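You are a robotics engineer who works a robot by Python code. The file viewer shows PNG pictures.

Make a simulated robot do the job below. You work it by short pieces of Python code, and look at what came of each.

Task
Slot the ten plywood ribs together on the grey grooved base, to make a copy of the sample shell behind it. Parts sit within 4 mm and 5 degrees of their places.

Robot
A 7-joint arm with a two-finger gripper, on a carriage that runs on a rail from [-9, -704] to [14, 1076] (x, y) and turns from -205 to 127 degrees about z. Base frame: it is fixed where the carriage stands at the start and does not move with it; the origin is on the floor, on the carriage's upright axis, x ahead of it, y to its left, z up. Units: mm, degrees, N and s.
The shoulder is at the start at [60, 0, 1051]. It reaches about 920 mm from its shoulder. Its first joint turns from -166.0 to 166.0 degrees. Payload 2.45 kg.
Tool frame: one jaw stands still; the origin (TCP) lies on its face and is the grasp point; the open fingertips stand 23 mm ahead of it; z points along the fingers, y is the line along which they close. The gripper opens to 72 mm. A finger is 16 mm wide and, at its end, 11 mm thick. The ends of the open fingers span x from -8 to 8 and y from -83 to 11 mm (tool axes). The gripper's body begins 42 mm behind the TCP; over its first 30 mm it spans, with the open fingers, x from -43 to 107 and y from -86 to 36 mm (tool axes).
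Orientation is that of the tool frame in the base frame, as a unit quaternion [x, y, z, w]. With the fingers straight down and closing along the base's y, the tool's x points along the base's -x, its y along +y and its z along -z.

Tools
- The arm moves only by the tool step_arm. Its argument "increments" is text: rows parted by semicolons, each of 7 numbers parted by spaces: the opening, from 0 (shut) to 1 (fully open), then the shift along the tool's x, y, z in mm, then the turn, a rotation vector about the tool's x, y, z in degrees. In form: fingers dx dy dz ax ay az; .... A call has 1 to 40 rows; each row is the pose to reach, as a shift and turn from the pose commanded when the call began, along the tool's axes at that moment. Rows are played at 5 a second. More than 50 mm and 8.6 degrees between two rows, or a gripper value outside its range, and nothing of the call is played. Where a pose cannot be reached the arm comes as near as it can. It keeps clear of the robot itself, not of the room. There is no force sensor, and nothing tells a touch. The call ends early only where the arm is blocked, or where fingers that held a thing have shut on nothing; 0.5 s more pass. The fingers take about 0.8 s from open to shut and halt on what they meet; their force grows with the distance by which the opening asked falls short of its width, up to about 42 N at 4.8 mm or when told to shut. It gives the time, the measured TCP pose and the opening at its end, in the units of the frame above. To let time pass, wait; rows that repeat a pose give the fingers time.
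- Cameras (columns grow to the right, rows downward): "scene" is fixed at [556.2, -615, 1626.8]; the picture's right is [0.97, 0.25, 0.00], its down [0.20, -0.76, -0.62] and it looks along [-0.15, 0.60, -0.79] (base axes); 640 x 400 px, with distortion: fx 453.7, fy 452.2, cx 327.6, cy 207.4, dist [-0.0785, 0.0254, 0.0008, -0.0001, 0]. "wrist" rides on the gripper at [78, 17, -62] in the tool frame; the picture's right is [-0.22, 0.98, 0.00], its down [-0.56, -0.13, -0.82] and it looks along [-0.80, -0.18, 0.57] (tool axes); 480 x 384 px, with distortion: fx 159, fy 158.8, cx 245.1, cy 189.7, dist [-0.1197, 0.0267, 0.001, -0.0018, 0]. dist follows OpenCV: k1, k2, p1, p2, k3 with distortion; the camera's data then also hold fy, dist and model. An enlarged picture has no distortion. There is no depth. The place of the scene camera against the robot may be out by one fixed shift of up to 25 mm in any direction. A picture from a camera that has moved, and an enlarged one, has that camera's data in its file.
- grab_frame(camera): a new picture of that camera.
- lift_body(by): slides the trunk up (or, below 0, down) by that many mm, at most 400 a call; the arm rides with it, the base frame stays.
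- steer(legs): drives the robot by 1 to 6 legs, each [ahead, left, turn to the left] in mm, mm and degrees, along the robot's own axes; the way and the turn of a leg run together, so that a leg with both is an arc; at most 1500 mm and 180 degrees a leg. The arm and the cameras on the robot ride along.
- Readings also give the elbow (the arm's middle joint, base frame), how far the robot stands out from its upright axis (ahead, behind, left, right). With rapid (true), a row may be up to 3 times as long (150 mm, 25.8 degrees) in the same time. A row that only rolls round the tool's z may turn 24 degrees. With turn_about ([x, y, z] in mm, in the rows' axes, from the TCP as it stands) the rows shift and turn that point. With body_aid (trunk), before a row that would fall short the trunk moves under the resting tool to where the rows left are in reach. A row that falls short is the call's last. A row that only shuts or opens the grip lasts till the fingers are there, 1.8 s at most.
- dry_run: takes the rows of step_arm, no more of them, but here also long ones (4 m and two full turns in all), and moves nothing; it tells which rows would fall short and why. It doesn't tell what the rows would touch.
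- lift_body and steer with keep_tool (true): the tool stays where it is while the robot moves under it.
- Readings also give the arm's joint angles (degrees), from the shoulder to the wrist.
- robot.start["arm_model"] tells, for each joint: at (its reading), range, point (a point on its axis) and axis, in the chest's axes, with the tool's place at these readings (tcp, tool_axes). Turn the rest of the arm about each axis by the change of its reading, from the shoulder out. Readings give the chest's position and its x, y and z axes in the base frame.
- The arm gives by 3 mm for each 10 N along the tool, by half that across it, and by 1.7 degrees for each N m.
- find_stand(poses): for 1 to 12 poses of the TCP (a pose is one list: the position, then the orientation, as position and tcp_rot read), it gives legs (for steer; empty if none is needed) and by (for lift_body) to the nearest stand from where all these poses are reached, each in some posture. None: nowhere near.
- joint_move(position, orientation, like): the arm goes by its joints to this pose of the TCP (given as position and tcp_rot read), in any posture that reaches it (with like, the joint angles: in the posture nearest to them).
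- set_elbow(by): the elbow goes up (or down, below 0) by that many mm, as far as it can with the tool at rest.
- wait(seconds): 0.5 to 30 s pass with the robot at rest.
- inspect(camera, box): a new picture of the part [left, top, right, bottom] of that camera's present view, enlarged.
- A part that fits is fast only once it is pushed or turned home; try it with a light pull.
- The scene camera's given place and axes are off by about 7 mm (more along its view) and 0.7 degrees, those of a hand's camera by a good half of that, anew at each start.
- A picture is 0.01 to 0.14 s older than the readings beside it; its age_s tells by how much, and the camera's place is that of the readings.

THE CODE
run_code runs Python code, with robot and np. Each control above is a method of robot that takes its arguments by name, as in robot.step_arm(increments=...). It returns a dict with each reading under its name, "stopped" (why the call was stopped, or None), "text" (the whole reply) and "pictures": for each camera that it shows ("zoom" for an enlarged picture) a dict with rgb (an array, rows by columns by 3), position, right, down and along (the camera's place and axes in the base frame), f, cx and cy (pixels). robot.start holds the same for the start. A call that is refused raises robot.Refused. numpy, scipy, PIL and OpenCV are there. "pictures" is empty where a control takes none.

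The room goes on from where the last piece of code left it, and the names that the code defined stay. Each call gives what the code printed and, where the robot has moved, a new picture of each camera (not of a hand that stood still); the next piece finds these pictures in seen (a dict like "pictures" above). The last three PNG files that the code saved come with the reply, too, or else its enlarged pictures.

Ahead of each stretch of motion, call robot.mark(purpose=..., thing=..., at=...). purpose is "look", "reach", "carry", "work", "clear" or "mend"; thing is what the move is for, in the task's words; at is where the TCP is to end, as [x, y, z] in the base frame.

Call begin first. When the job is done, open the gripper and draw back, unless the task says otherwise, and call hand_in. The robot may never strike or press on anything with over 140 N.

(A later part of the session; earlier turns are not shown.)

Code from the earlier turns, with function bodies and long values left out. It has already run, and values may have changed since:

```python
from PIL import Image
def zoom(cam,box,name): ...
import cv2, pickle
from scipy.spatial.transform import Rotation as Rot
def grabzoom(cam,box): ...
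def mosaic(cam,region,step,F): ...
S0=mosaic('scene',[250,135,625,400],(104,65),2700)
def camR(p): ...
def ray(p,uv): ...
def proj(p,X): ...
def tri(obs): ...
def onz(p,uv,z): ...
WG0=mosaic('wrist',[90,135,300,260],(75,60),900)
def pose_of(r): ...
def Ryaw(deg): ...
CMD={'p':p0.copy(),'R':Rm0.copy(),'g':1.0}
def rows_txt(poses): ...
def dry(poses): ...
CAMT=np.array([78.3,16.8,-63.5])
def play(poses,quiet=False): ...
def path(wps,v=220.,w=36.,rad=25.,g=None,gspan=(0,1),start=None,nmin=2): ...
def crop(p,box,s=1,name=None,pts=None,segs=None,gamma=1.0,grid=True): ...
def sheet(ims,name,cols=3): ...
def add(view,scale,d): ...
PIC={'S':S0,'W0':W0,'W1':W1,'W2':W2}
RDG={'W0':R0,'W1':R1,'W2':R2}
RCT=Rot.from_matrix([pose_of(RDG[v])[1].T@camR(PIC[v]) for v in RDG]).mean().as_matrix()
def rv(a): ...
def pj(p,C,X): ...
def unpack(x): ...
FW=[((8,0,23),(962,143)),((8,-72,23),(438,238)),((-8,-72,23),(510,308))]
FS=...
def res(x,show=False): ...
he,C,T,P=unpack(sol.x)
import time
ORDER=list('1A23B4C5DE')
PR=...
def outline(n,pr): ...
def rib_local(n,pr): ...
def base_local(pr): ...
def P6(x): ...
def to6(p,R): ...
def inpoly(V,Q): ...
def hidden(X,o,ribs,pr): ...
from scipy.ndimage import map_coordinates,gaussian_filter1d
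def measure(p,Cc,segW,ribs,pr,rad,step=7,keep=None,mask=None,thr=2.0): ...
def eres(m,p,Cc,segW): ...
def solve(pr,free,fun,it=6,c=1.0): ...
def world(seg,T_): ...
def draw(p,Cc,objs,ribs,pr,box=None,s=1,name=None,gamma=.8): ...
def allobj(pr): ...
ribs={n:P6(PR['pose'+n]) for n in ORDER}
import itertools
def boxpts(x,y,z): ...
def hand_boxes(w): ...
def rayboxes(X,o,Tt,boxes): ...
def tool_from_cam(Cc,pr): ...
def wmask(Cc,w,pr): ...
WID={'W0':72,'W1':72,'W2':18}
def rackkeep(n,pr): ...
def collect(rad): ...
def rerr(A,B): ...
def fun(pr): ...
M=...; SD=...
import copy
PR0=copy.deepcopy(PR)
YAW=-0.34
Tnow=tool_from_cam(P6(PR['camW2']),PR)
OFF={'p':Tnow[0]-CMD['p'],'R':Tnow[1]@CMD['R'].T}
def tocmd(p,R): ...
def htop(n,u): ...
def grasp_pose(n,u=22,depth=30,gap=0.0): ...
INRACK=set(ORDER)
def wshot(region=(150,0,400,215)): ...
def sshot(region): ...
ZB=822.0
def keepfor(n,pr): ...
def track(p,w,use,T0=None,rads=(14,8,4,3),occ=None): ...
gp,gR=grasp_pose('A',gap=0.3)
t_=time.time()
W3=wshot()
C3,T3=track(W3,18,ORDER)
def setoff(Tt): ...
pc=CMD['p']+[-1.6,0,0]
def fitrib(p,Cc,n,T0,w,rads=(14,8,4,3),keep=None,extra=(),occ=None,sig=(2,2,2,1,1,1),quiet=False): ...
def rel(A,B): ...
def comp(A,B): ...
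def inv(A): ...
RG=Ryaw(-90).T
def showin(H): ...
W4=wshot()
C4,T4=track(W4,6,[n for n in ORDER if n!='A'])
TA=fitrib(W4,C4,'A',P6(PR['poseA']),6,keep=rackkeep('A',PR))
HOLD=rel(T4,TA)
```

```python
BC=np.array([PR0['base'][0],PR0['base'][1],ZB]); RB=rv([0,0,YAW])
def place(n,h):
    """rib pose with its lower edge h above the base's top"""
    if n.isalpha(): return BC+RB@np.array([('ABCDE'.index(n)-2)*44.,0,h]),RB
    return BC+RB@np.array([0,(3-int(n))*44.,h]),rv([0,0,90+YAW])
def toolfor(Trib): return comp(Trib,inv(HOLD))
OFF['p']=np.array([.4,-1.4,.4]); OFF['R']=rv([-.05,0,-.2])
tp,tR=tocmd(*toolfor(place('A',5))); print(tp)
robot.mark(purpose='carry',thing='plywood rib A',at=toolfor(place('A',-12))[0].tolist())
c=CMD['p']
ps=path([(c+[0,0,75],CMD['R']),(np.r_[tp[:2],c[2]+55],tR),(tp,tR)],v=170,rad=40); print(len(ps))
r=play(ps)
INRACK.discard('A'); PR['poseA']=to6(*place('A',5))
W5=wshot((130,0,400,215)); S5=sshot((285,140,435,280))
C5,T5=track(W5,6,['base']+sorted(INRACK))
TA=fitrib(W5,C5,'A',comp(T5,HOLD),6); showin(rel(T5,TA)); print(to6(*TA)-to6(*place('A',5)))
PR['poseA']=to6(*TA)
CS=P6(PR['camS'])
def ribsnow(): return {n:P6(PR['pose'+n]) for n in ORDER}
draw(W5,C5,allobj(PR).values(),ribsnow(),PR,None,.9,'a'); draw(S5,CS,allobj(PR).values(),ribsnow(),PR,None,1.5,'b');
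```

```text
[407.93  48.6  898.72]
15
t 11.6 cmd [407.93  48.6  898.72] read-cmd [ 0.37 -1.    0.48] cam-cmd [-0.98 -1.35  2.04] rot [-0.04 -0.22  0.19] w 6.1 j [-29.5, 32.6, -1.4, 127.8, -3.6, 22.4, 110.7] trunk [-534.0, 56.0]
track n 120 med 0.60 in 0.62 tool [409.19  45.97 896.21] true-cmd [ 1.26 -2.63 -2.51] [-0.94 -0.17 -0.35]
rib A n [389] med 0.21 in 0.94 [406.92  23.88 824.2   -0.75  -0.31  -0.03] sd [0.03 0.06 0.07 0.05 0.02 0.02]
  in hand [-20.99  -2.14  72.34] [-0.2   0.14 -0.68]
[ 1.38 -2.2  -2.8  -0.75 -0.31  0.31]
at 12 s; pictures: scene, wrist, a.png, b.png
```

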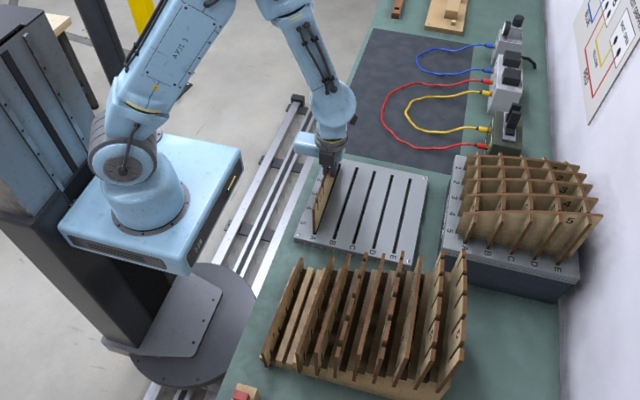

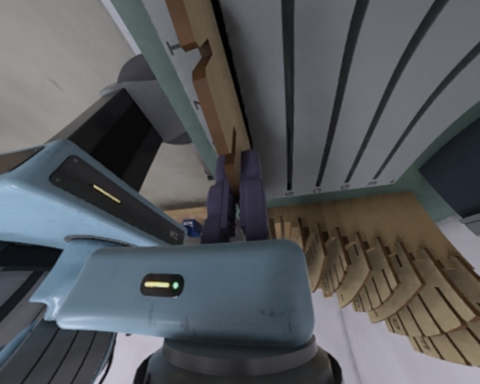

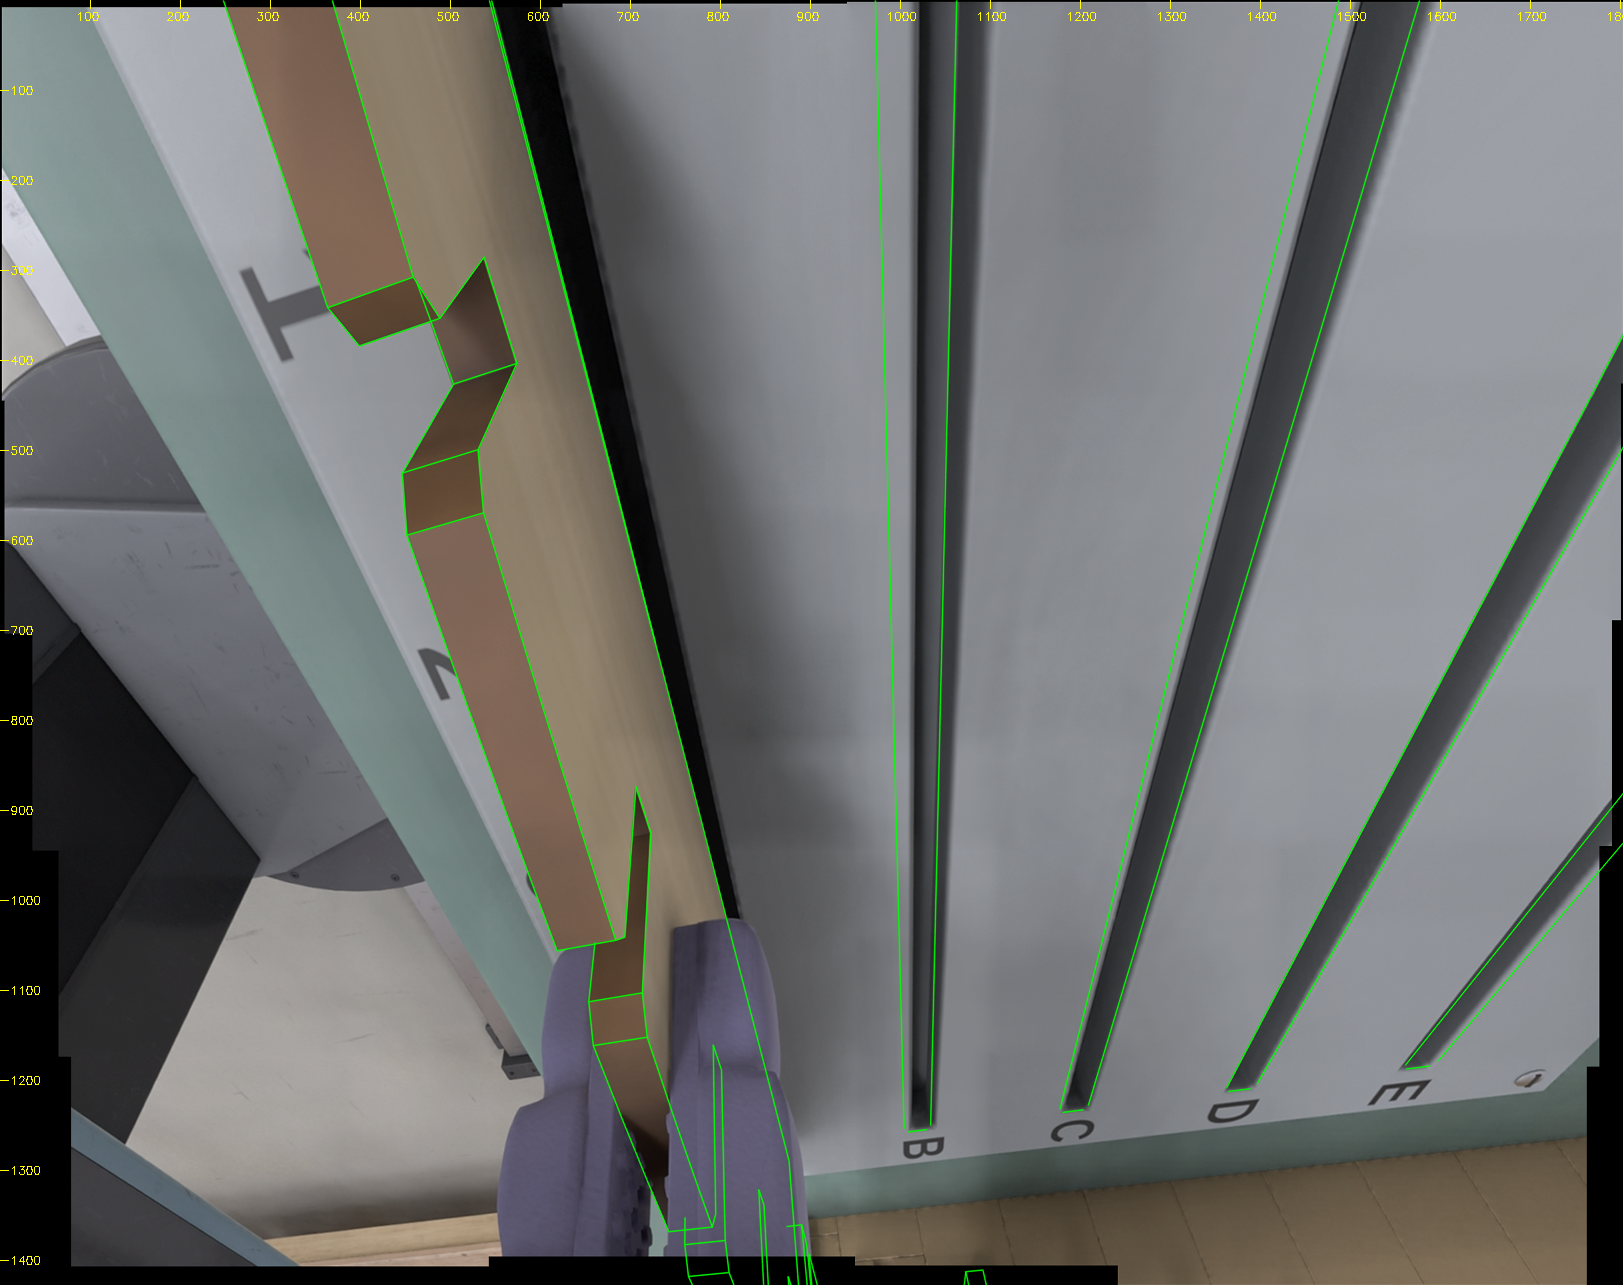

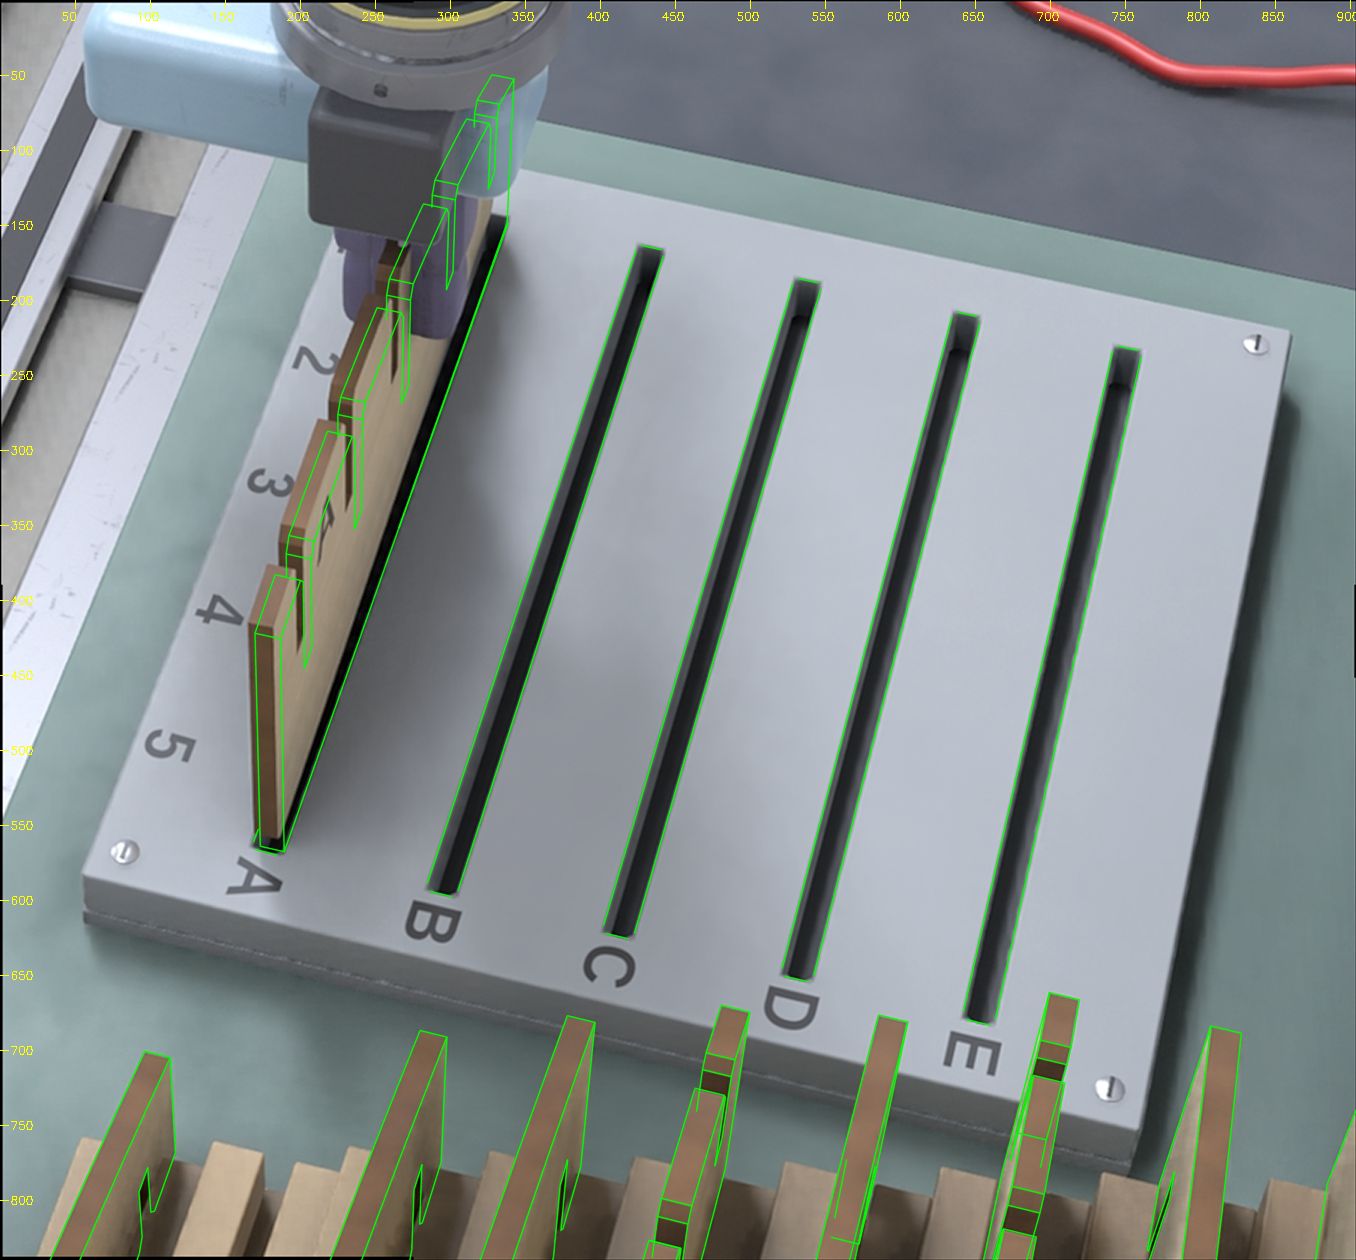

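```python
def ortho(p,Cc,c,half,res=.1,z=None):
    xs=np.arange(-half[0],half[0]+1e-6,res); ys=np.arange(-half[1],half[1]+1e-6,res); gx,gy=np.meshgrid(xs,ys)
    X=np.array(c)+np.c_[gx.ravel(),gy.ravel(),np.zeros(gx.size)]@RB.T; uv=pj(p,Cc,X)
    if 'gray' not in p: p['gray']=p['rgb'].astype(np.float32).mean(2)
    return map_coordinates(p['gray'],[uv[:,1],uv[:,0]],order=1,cval=0).reshape(gx.shape),X
ims=[ortho(PIC[v],P6(PR['cam'+v]),BC,(130,130),.5)[0] for v in('S','W0','W1')]
sheet([np.repeat(np.clip(i,0,255).astype(np.uint8)[...,None],3,2) for i in ims],'a')
from scipy import ndimage as ndi
def centroid(p,Cc,c,half=(9,9)):
    im,X=ortho(p,Cc,c,half)
    if (im<3).any(): return None
    bg=np.percentile(im,70); d=1-im/bg; lab,nn=ndi.label(d>.22)
    edge=set(np.r_[lab[0],lab[-1],lab[:,0],lab[:,-1]]); cand=[(np.sum(lab==i),i) for i in range(1,nn+1) if i not in edge]
    if not cand: return None
    m=lab==max(cand)[1]; top=np.percentile(d[m],80); w=np.clip((d/top-.2)/.6,0,1)*ndi.binary_dilation(m,iterations=3)
    return (X*w.ravel()[:,None]).sum(0)/w.sum(),w.sum()*.01
def asp(p,Cc): return dict(position=Cc[0],right=Cc[1][:,0],down=Cc[1][:,1],along=Cc[1][:,2],f=p['f'],cx=p['cx'],cy=p['cy'])
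DEC={};DOB={}
for i in range(5):
    for n,l in(('ABCDE'[i],((i-2)*44,-119,0)),('12345'[i],(-119,(2-i)*44,0))):
        obs=[];ar=[]
        for v in('S','W0','W1'):
            Cc=P6(PR['cam'+v]); c=centroid(PIC[v],Cc,BC+RB@np.array(l,float))
            if c: uv=pj(PIC[v],Cc,c[0])[0]; obs.append((asp(PIC[v],Cc),uv)); ar.append(round(c[1],1)); DOB[n,v]=uv
        X,e=tri(obs); DEC[n]=X; print(n,(X-BC)@RB,e,ar)
W5b=wshot((290,195,480,360))
crop(W5,[900,0,1700,400],2,'b',gamma=.7); Image.fromarray(W5b['rgb']).save('c.png')
```

```text
A [ -88.03 -120.14    0.42] [0.04, 0.08, 0.12] [np.float32(61.0), np.float32(58.3), np.float32(59.4)]
1 [-120.75   88.21    0.8 ] [0.09, 0.09] [np.float32(42.3), np.float32(42.9)]
B [ -43.61 -119.76    0.42] [0.04, 0.06, 0.09] [np.float32(84.2), np.float32(80.0), np.float32(81.0)]
2 [-120.43   44.1     0.8 ] [0.12, 0.11, 0.16] [np.float32(49.4), np.float32(49.4), np.float32(49.9)]
C [   0.4  -119.45    0.47] [0.04, 0.06, 0.07] [np.float32(55.3), np.float32(51.6), np.float32(52.3)]
3 [-120.11   -0.25    0.86] [0.11, 0.09, 0.15] [np.float32(49.4), np.float32(49.7), np.float32(50.0)]
D [  44.34 -119.8     0.58] [0.05, 0.04, 0.04] [np.float32(73.3), np.float32(69.0), np.float32(69.1)]
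4 [-120.22  -44.22    0.69] [0.08, 0.08, 0.13] [np.float32(51.9), np.float32(51.1), np.float32(51.3)]
E [  88.3  -119.38    0.5 ] [0.01, 0.06, 0.04] [np.float32(68.7), np.float32(64.5), np.float32(65.0)]
5 [-119.94  -87.64    0.55] [0.05, 0.08, 0.11] [np.float32(54.2), np.float32(53.1), np.float32(53.5)]
at 12 s; pictures: a.png, b.png, c.png
```

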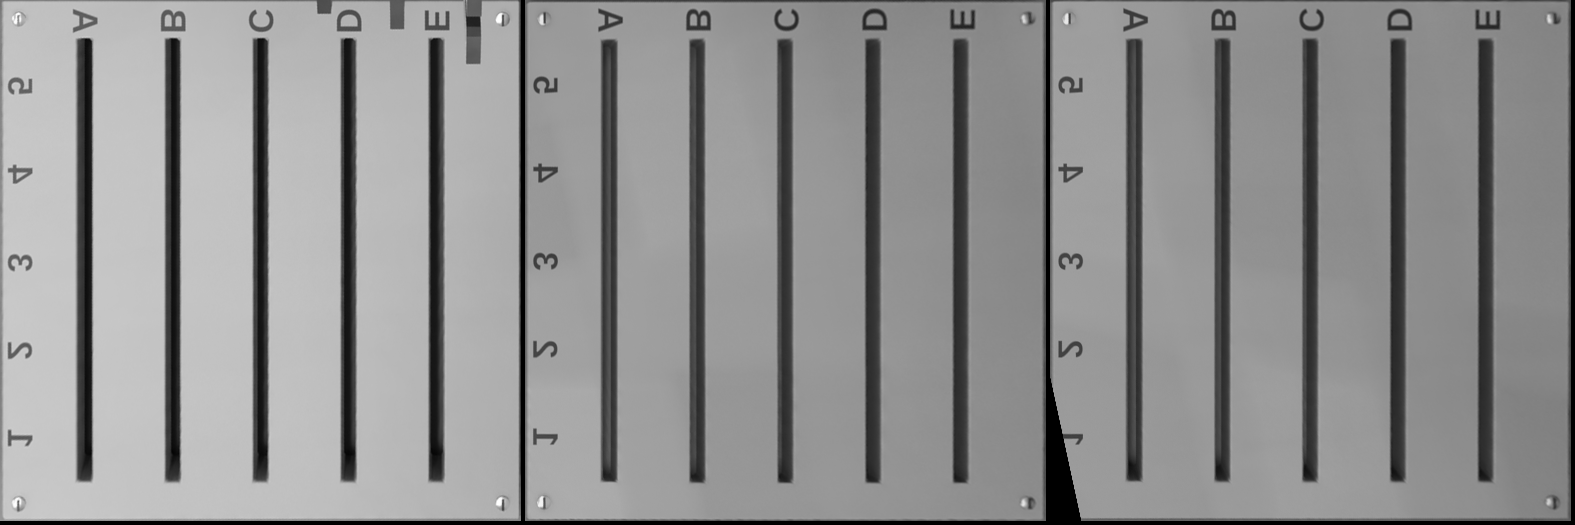

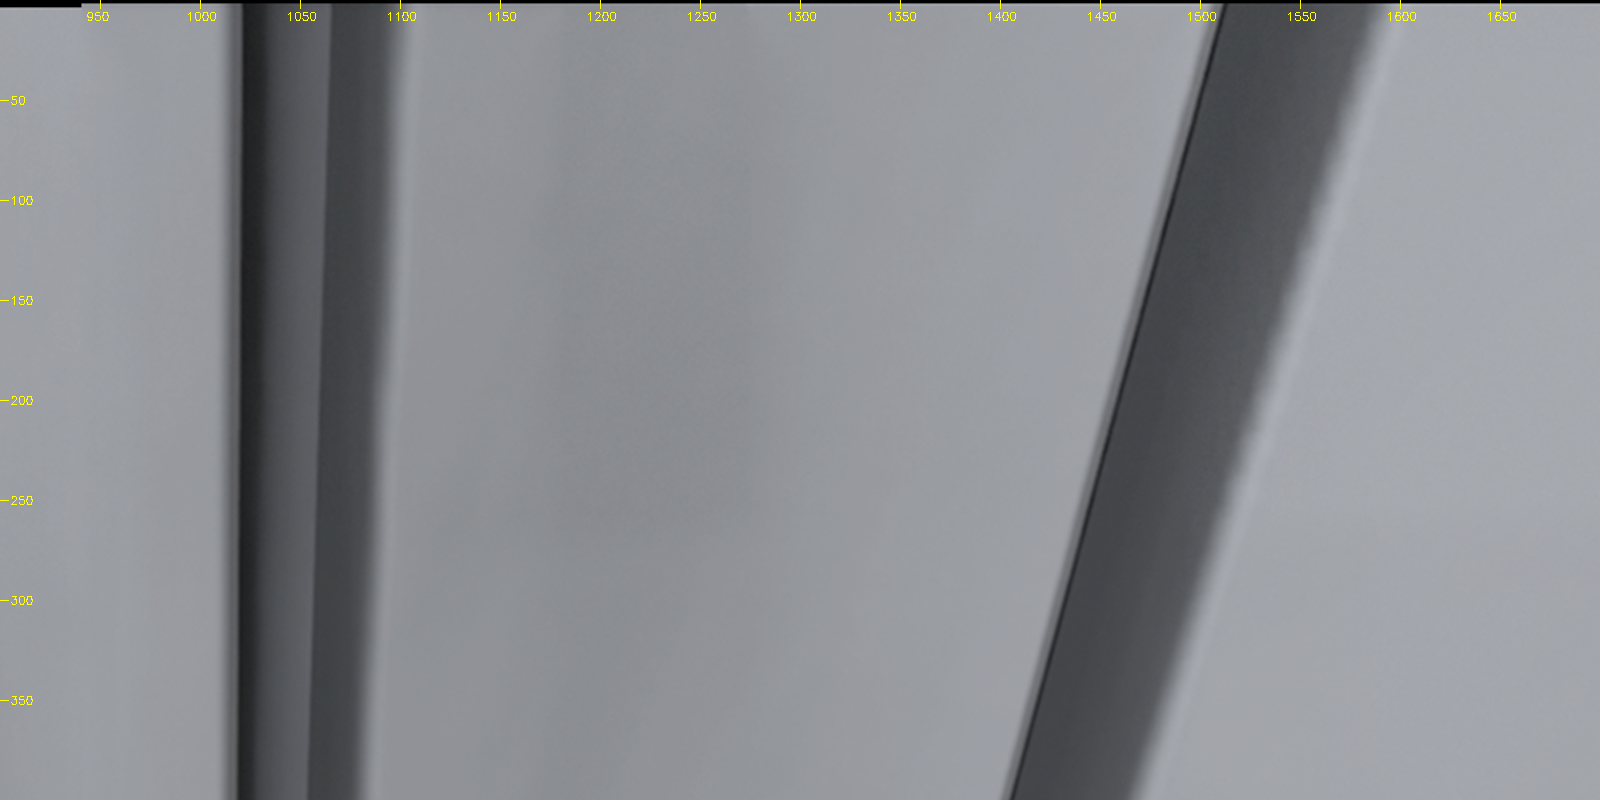

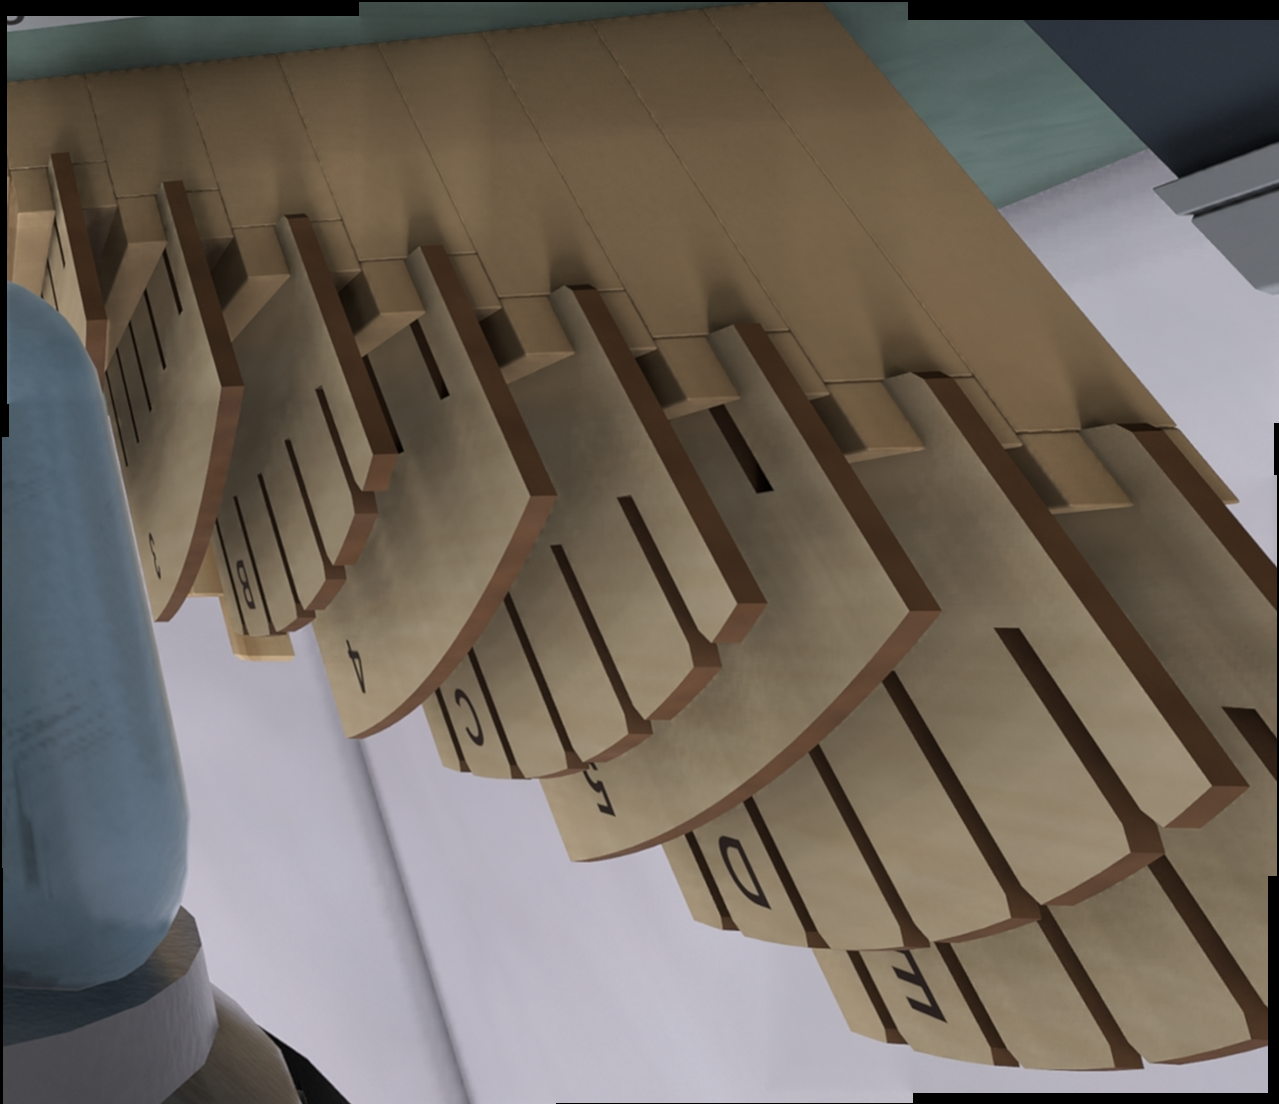

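```python
_outline0=outline
def outline(n,pr):
    V=_outline0(n,pr)
    if n.isalpha():
        L=pr['L'][0]/2; a,b=pr['bch']
        V=np.r_[[(-L,b,1),(-L+a,0,1),(L-a,0,1),(L,b,1)],V[2:]]
    return V
for D_ in(PR,PR0):
    D_['bch']=np.array([2.,2.])
    for n in 'ABCDE': D_['pose'+n][2]-=2; D_['top'+n][0]+=2; D_['sl'+n]+=2
HOLD=comp(HOLD,(np.array([0,0,-2.]),np.eye(3)))
ZB=822.3; BC[2]=ZB
def arm_boxes(w): return [((-9,9),(-.8,13),(-45,24)),((-9,9),(-w-13.5,-w+.8),(-45,24)),((-21,21),(-87,28),(-85,-41)),((-44,-18),(-24,24),(-100,-50)),((-46,46),(-46,46),(-260,-80)),((40,110),(-5,40),(-110,-45))]
def smask(Tt,w): return lambda uv,X: rayboxes(X,CS[0],Tt,arm_boxes(w))
def decals(p,Cc,w,ribs):
    out=[]
    for n,X in DEC.items():
        if ((X-Cc[0])@Cc[1])[2]<30: continue
        G=X+boxpts((-7,-3.5,0,3.5,7),(-7,-3.5,0,3.5,7),(0,))
        if hidden(G,Cc[0],ribs,PR).any() or wmask(Cc,w,PR)(None,G).any(): continue
        c=centroid(p,Cc,X,(10,10))
        if c and np.linalg.norm(c[0]-X)<5:
            c=centroid(p,Cc,c[0],(9,9))
            if c and abs(c[1]/AREA[n]-1)<.12: out.append((X,pj(p,Cc,c[0])[0],n))
    return out
AREA=dict(A=59,B=81,C=52.5,D=70,E=65.5);AREA.update({'1':42.5,'2':49.5,'3':49.7,'4':51.3,'5':53.4})
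def locate(n,Ws,S,w,T0=None,Tr0=None,rads=(12,8,5,3,3),held=True):
    """wrist camera and rib n together, from both cameras"""
    T0=T0 or (CMD['p']+OFF['p'],OFF['R']@CMD['R']); HE=P6(PR['he']); Cc=comp(T0,HE); loc=rib_local(n,PR)
    kp=lambda X,I: X[:,2]>ZB+1.0
    Tr=Tr0 or comp(T0,HOLD)
    if held: Tr=fitrib(Ws[0],Cc,n,Tr,w,keep=kp,quiet=True)
    # the rib is kept relative to the camera; the camera's parameters are a shift and turn about the TCP
    pr={'c':np.zeros(6),'x':np.zeros(6)}; H0=rel(T0,Tr)
    def poses(pr):
        Tt=(T0[0]+pr['c'][:3],rv(pr['c'][3:])@T0[1]); return Tt,comp(Tt,HE),comp(comp(Tt,H0) if held else Tr,P6(pr['x']))
    ob=allobj(PR)
    for rad in rads:
        Tt,Cc,Tb=poses(pr); ribs=ribsnow(); ribs[n]=Tb; Ms=[];Ds=[]
        for p in Ws:
            for m in ORDER:
                mm=measure(p,Cc,ob[m] if m!=n else world(loc,Tb),ribs,PR,rad if (m!=n or not held) else min(rad,4),step=12,keep=keepfor(m,PR) if m!=n else kp,mask=wmask(Cc,w,PR),thr=3)
                if mm: Ms.append((p,'w',m,mm))
            Ds+=[(p,)+d for d in decals(p,Cc,w,ribs)]
        if S is not None:
            mm=measure(S,CS,world(loc,Tb),ribs,PR,min(rad,5),step=6,keep=kp,mask=smask(Tt,w),thr=3)
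            if mm: Ms.append((S,'s',n,mm))
        def parts(pr):
            Tt,Cc,Tb=poses(pr); wl=world(loc,Tb)
            return [eres(mm,p,Cc if c=='w' else CS,wl if m==n else ob[m])*(1.5 if c=='s' else .5 if m in INRACK else 1) for p,c,m,mm in Ms],[(pj(p,Cc,X)[0]-uv) for p,X,uv,_ in Ds]
        def f(pr):
            a,b=parts(pr); return np.concatenate(a+b*12),np.r_[pr['c']/[1,1,1,.3,.3,.3],pr['x']/[1,1,1,.5,.5,.5]]
        solve(pr,['c','x'],f,it=6,c=max(.7,rad/4))
    Tt,Cc,Tb=poses(pr); a,b=parts(pr)
    print(' fit',' '.join('%s%s:%d/%.2f'%(c,m,len(e),np.median(np.abs(e))) for (p,c,m,mm),e in zip(Ms,a)),'dec',' '.join('%s%s'%(d[3],np.round(e,1)) for d,e in zip(Ds,b)))
    print(' tool',Tt[0],'true-cmd',Tt[0]-CMD['p'],rerr(Tt[1],CMD['R'])); showin(rel(Tt,Tb))
    e=rel(place(n,0),Tb); print(' rib vs place: across,along,height',e[0],'pitch,lean,yaw',Rot.from_matrix(e[1]).as_rotvec(degrees=True))
    PR['pose'+n]=to6(*Tb)
    return Tt,Cc,Tb
T5,C5,TA=locate('A',[W5,W5b],S5,6)
draw(W5,C5,allobj(PR).values(),ribsnow(),PR,None,.9,'a'); draw(S5,CS,allobj(PR).values(),ribsnow(),PR,[100,100,500,620],2.5,'b'); draw(W5b,C5,allobj(PR).values(),ribsnow(),PR,None,1,'c');
```

```text
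fit w1:3/0.79 wA:331/0.15 w2:16/0.10 w3:9/0.04 wB:94/0.08 w4:107/0.20 wC:244/0.14 w5:142/0.08 wD:337/0.09 wE:200/0.12 sA:248/0.18 dec B[-0.4 -0.3] C[-0.3 -0.1] D[0.1 0.3] E[-0.1  0. ]
 tool [405.81  47.05 900.11] true-cmd [-2.12 -1.54  1.39] [-0.1  -0.3   0.34]
  in hand [-21.03  -2.46  74.27] [ 0.01  0.1  -0.62]
 rib vs place: across,along,height [-1.88 -0.14  3.56] pitch,lean,yaw [ 0.04 -0.23  0.94]
at 12 s; pictures: a.png, b.png, c.png
```

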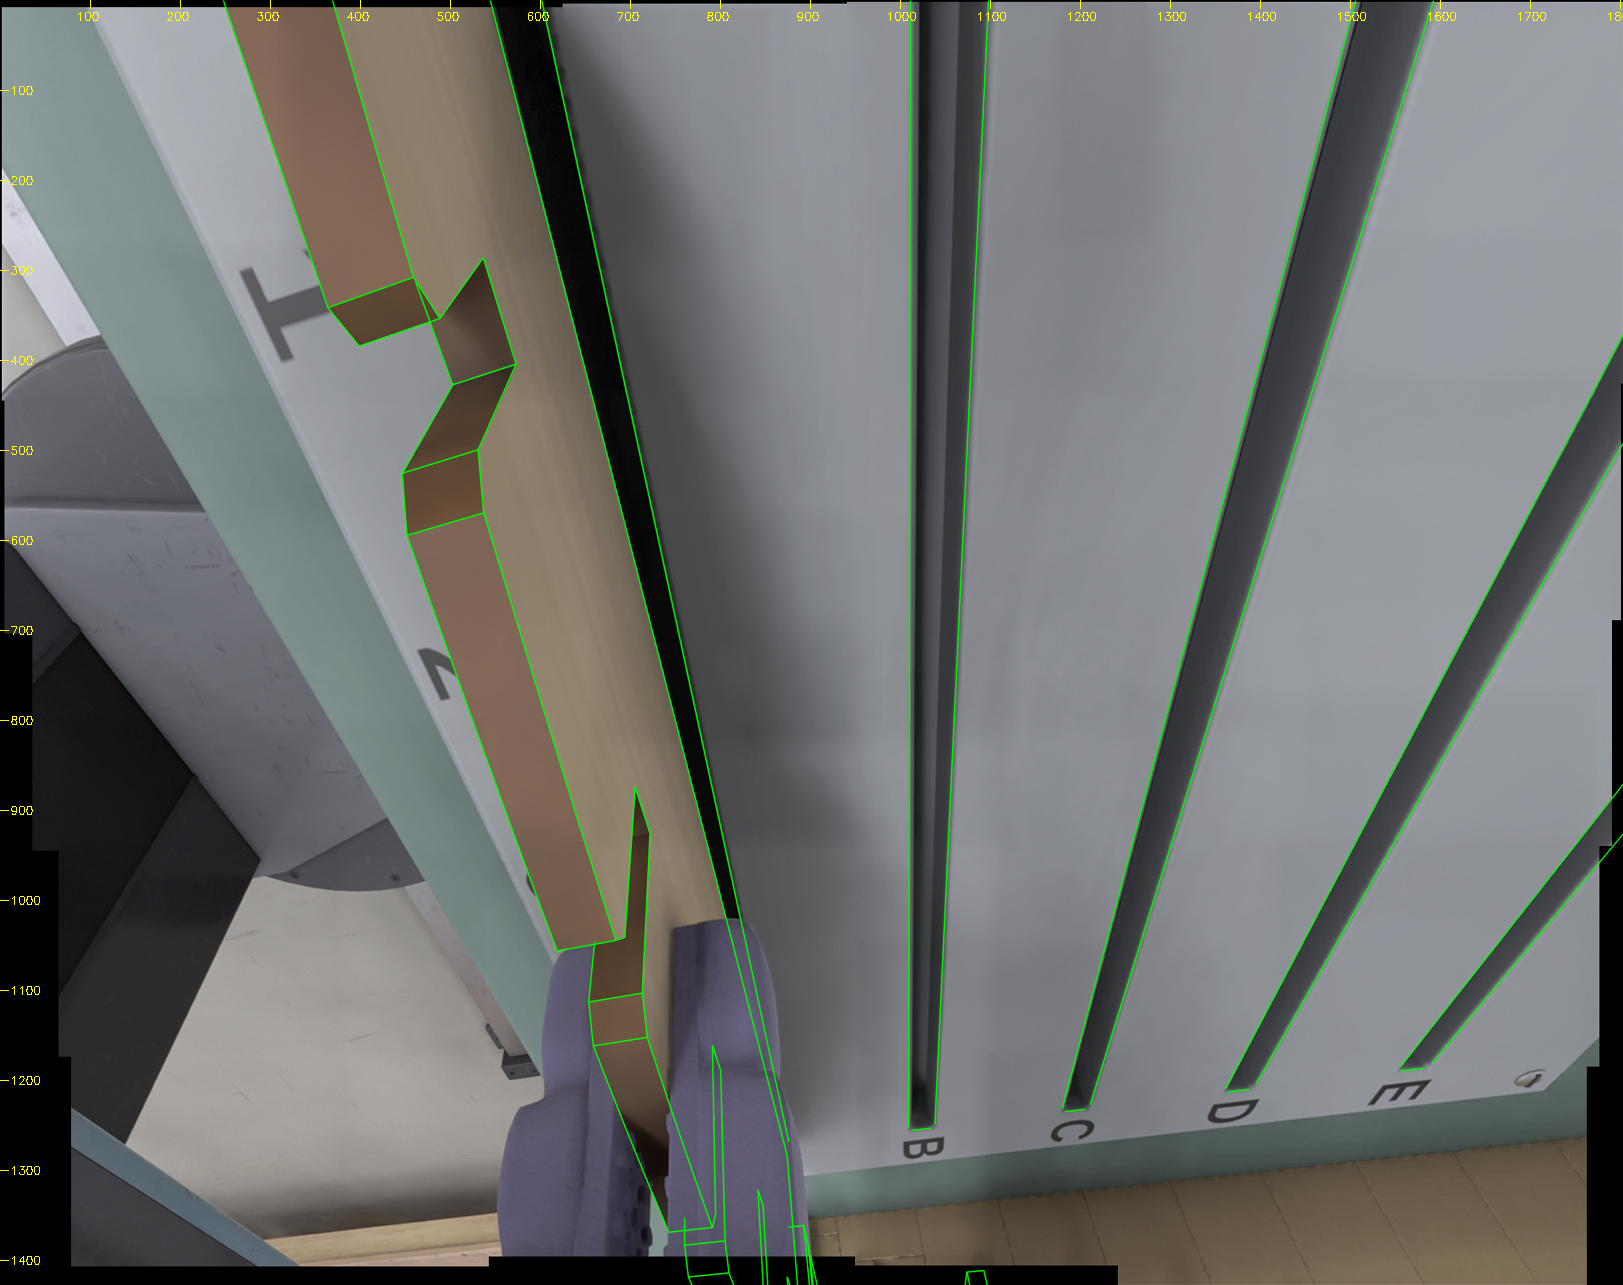

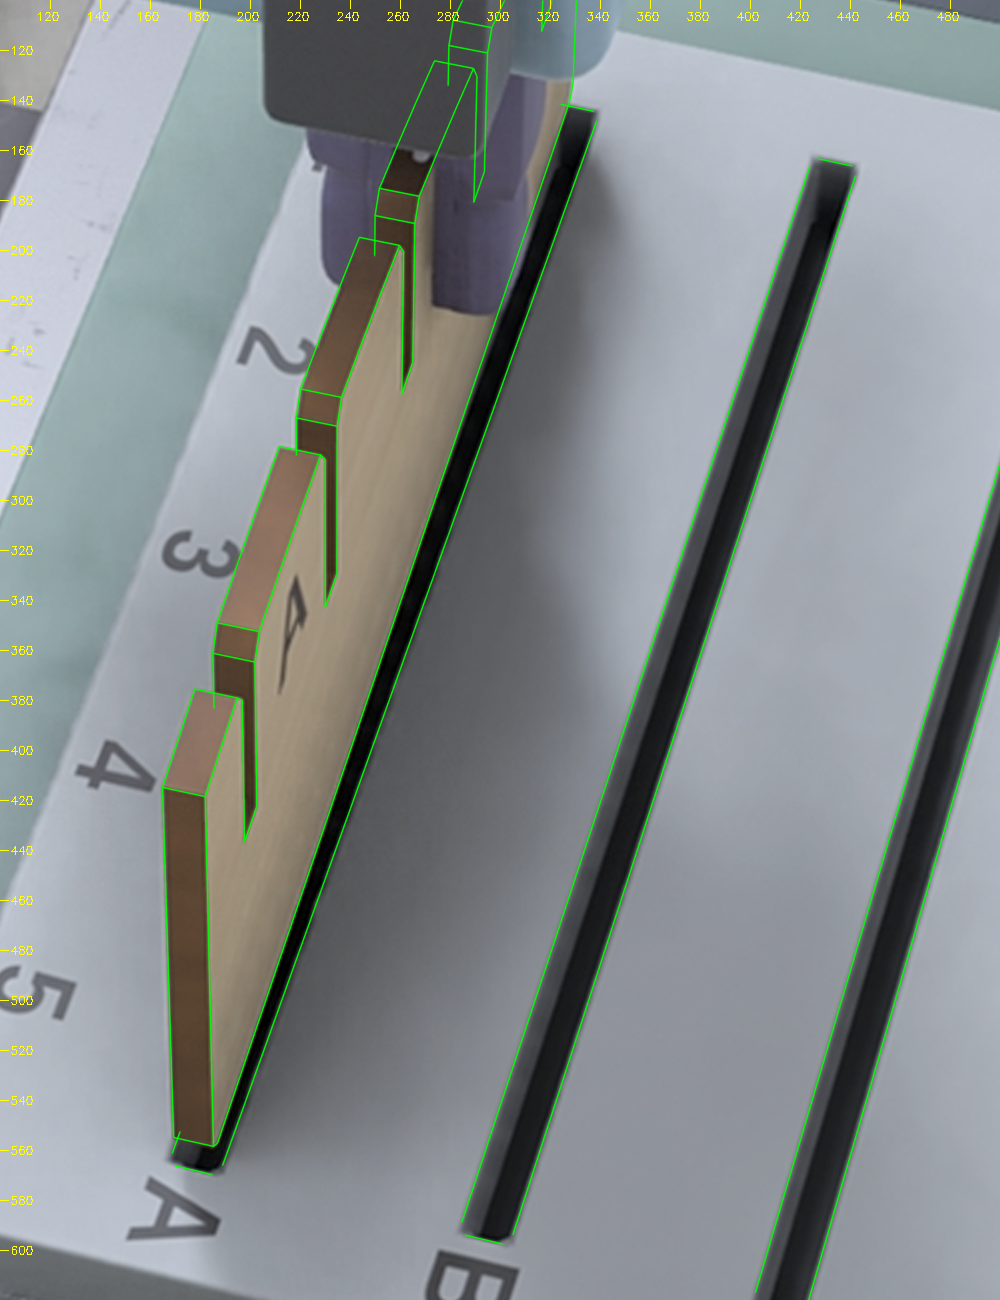

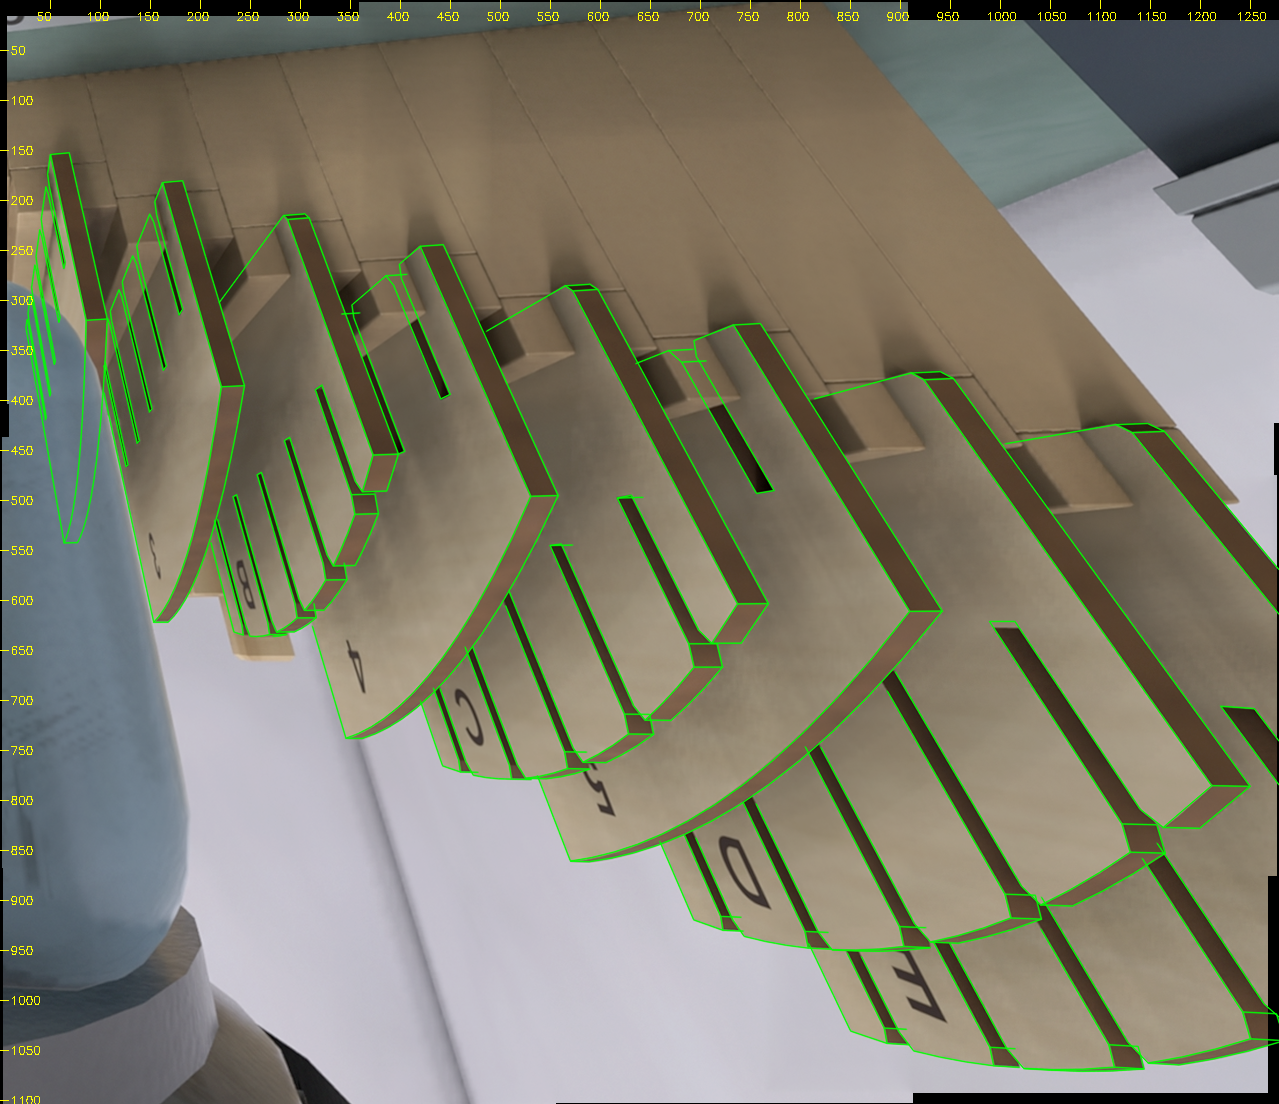

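```python
for g in(1,2,3):
    im,X=ortho(W5,C5,BC+RB@np.array([(g-2)*44,70,0]),(7,12),.05); pf=im.mean(0); xs=np.arange(-7,7.001,.05); gd=gaussian_filter1d(pf,1,order=1)
    pk=[i for i in range(1,len(gd)-1) if abs(gd[i])>1 and abs(gd[i])>=abs(gd[i-1]) and abs(gd[i])>abs(gd[i+1])]
    print(g,[(round(xs[i],2),round(float(gd[i]),1)) for i in pk],'cam',(C5[0]-BC)@RB-[(g-2)*44,0,0])
setoff(T5); HOLD=rel(T5,TA)
def wboth(): return [wshot((130,0,400,215)),wshot((290,195,480,360))]
tp,tR=tocmd(*toolfor(place('A',1.3)))
r=play(path([(tp,tR)],v=20))
Ws=wboth(); S=sshot((285,140,435,280)); T6,C6,TA=locate('A',Ws,S,6)
draw(S,CS,allobj(PR).values(),ribsnow(),PR,[100,100,500,620],1,'b');
```

```text
1 [(np.float64(-3.7), -4.4), (np.float64(-3.1), -9.2), (np.float64(-2.05), 1.7), (np.float64(0.85), -5.3), (np.float64(4.05), 3.4)] cam [-25.45 100.75 138.84]
2 [(np.float64(-4.2), -6.7), (np.float64(-3.7), -12.1), (np.float64(-3.45), 4.5), (np.float64(3.2), 3.2), (np.float64(3.55), 3.3)] cam [-69.45 100.75 138.84]
3 [] cam [-113.45  100.75  138.84]
t 12.5 cmd [410.45  48.74 896.44] read-cmd [-0.05 -1.44 -0.34] cam-cmd [-0.84 -2.24 -1.34] rot [ 0.   -0.13 -0.  ] w 6.1 j [-29.4, 33.3, -1.5, 127.2, -3.0, 22.8, 111.0] trunk [-534.0, 56.0]
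 fit w1:2/0.85 wA:288/0.13 w2:12/0.11 w3:7/0.21 wB:115/0.09 w4:120/0.20 wC:256/0.14 w5:149/0.11 wD:334/0.08 wE:112/0.16 sA:204/0.15 dec 1[-0.3  0.2] B[-0.1 -0.6] C[-0.2 -0.3] D[0.1 0.2] E[-0.4  0. ]
 tool [408.53  47.5  896.64] true-cmd [-1.92 -1.24  0.2 ] [ 0.02 -0.13  0.03]
  in hand [-21.16  -2.44  74.12] [ 0.06 -0.02 -0.69]
 rib vs place: across,along,height [-0.12  0.35  0.22] pitch,lean,yaw [ 0.    0.22 -0.24]
at 12 s; pictures: scene, wrist, b.png
```

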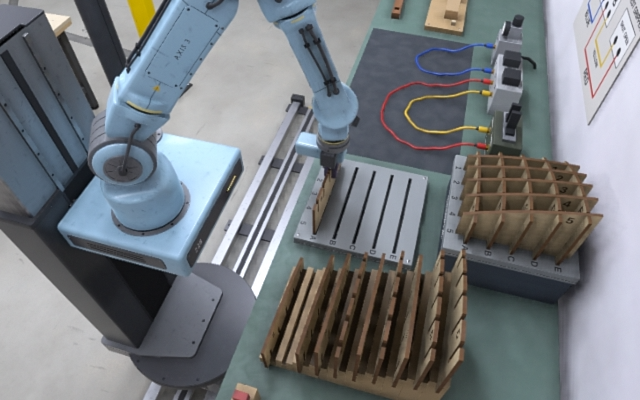

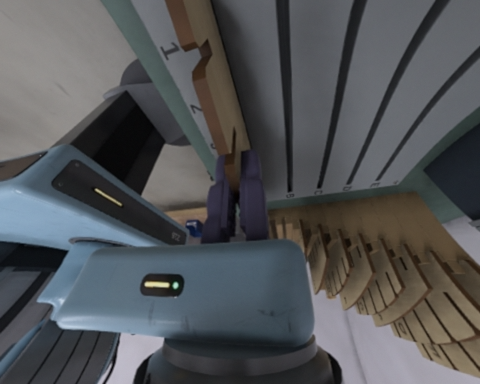

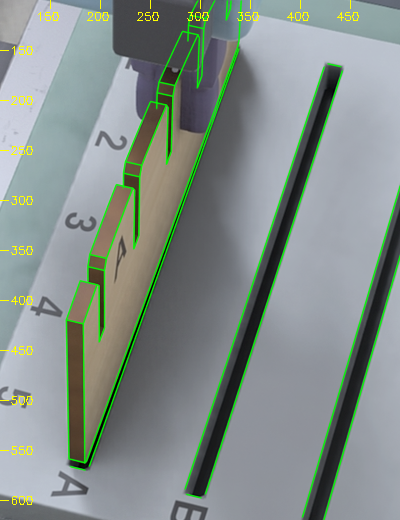

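```python
import matplotlib
```

```text
Traceback (most recent call last):
  File "code20", line 2, in <module>
    import matplotlib
ModuleNotFoundError: No module named 'matplotlib'
at 12 s; pictures: none, as the robot has not moved
```

```python
def xsec(p,Cc,g,y,thr=.5,hw=12):
    im,X=ortho(p,Cc,BC+RB@np.array([(g-2)*44,y,0]),(7,hw),.05); pf=im.mean(0); xs=np.arange(-7,7.001,.05); gd=gaussian_filter1d(pf,1.5,order=1)
    pk=[i for i in range(1,len(gd)-1) if abs(gd[i])>thr and abs(gd[i])>=abs(gd[i-1]) and abs(gd[i])>abs(gd[i+1])]
    print(g,y,[(round(float(xs[i]),2),round(float(gd[i]),1)) for i in pk],'cam',(Cc[0]-BC)@RB-[(g-2)*44,0,0])
    o=np.zeros((220,562,3),np.uint8)
    for x in range(-7,8): cv2.line(o,((x+7)*40,0),((x+7)*40,220),(70,70,70) if x else (200,0,0),1)
    cv2.polylines(o,[np.c_[np.arange(len(pf))*2,219-pf].astype(np.int32)],False,(255,255,255),1); return o
ims=[]
for p,Cc,g in((S0,CS,4),(S0,CS,3),(S0,CS,0),(Ws[0],C6,1),(Ws[0],C6,2),(Ws[0],C6,0)):
    for y in(-85,0,85): ims.append(xsec(p,Cc,g,y))
sheet(ims,'a')
```

```text
4 -85 [(-3.9, -6.0), (-3.05, -3.9), (1.45, 1.3), (3.95, 4.2), (4.95, -0.6)] cam [  -6.37 -643.65  815.54]
4 0 [(-3.85, -6.0), (-3.05, -4.0), (1.5, 1.3), (4.0, 4.0), (5.0, -0.6)] cam [  -6.37 -643.65  815.54]
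4 85 [(-3.85, -5.9), (-3.05, -3.7), (1.3, 1.0), (3.45, 3.9), (4.05, 4.3), (5.0, -0.6)] cam [  -6.37 -643.65  815.54]
3 -85 [(-3.7, -6.5), (-2.25, -3.6), (1.45, 1.3), (3.7, 5.5)] cam [  37.63 -643.65  815.54]
3 0 [(-3.7, -6.5), (-2.2, -3.8), (1.4, 1.3), (3.7, 5.5), (5.1, -0.5)] cam [  37.63 -643.65  815.54]
3 85 [(-3.75, -6.6), (-2.2, -3.5), (1.55, 1.0), (3.65, 6.0), (5.1, -0.5)] cam [  37.63 -643.65  815.54]
0 -85 [(-3.6, -4.5), (0.15, -2.7), (3.9, 8.6)] cam [ 169.63 -643.65  815.54]
0 0 [(-3.65, -4.6), (0.15, -2.8), (3.9, 8.5)] cam [ 169.63 -643.65  815.54]
0 85 [(-3.65, -4.7), (0.15, -2.6), (3.85, 8.3)] cam [ 169.63 -643.65  815.54]
1 -85 [(-4.0, -3.3), (-3.15, -5.5), (-0.95, 0.6), (1.15, -1.0), (3.9, 3.2)] cam [-20.57 100.7  135.35]
1 0 [(-3.85, -3.9), (-3.15, -6.6), (-0.75, 1.2), (1.15, -3.0), (3.95, 3.6)] cam [-20.57 100.7  135.35]
1 85 [(-3.8, -4.5), (-3.15, -8.5), (-1.85, 1.5), (-0.65, 0.6), (1.15, -4.6), (4.0, 3.0), (4.95, -0.6)] cam [-20.57 100.7  135.35]
2 -85 [(-3.65, -4.9), (3.5, 2.3)] cam [-64.57 100.7  135.35]
2 0 [(-4.2, -4.6), (-3.65, -4.4), (-3.1, -0.9), (3.6, 2.9)] cam [-64.57 100.7  135.35]
2 85 [(-4.15, -3.0), (-3.65, -2.0), (-3.15, -0.9), (3.3, 1.3)] cam [-64.57 100.7  135.35]
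0 -85 [(5.7, 1.1), (6.7, -1.1)] cam [ 23.43 100.7  135.35]
0 0 [(2.9, -8.6), (3.75, 2.1), (4.55, 2.4)] cam [ 23.43 100.7  135.35]
0 85 [(-4.95, 3.6), (1.0, -0.5), (3.25, -8.4), (3.7, -2.0), (4.6, 3.1)] cam [ 23.43 100.7  135.35]
at 12 s; pictures: a.png
```

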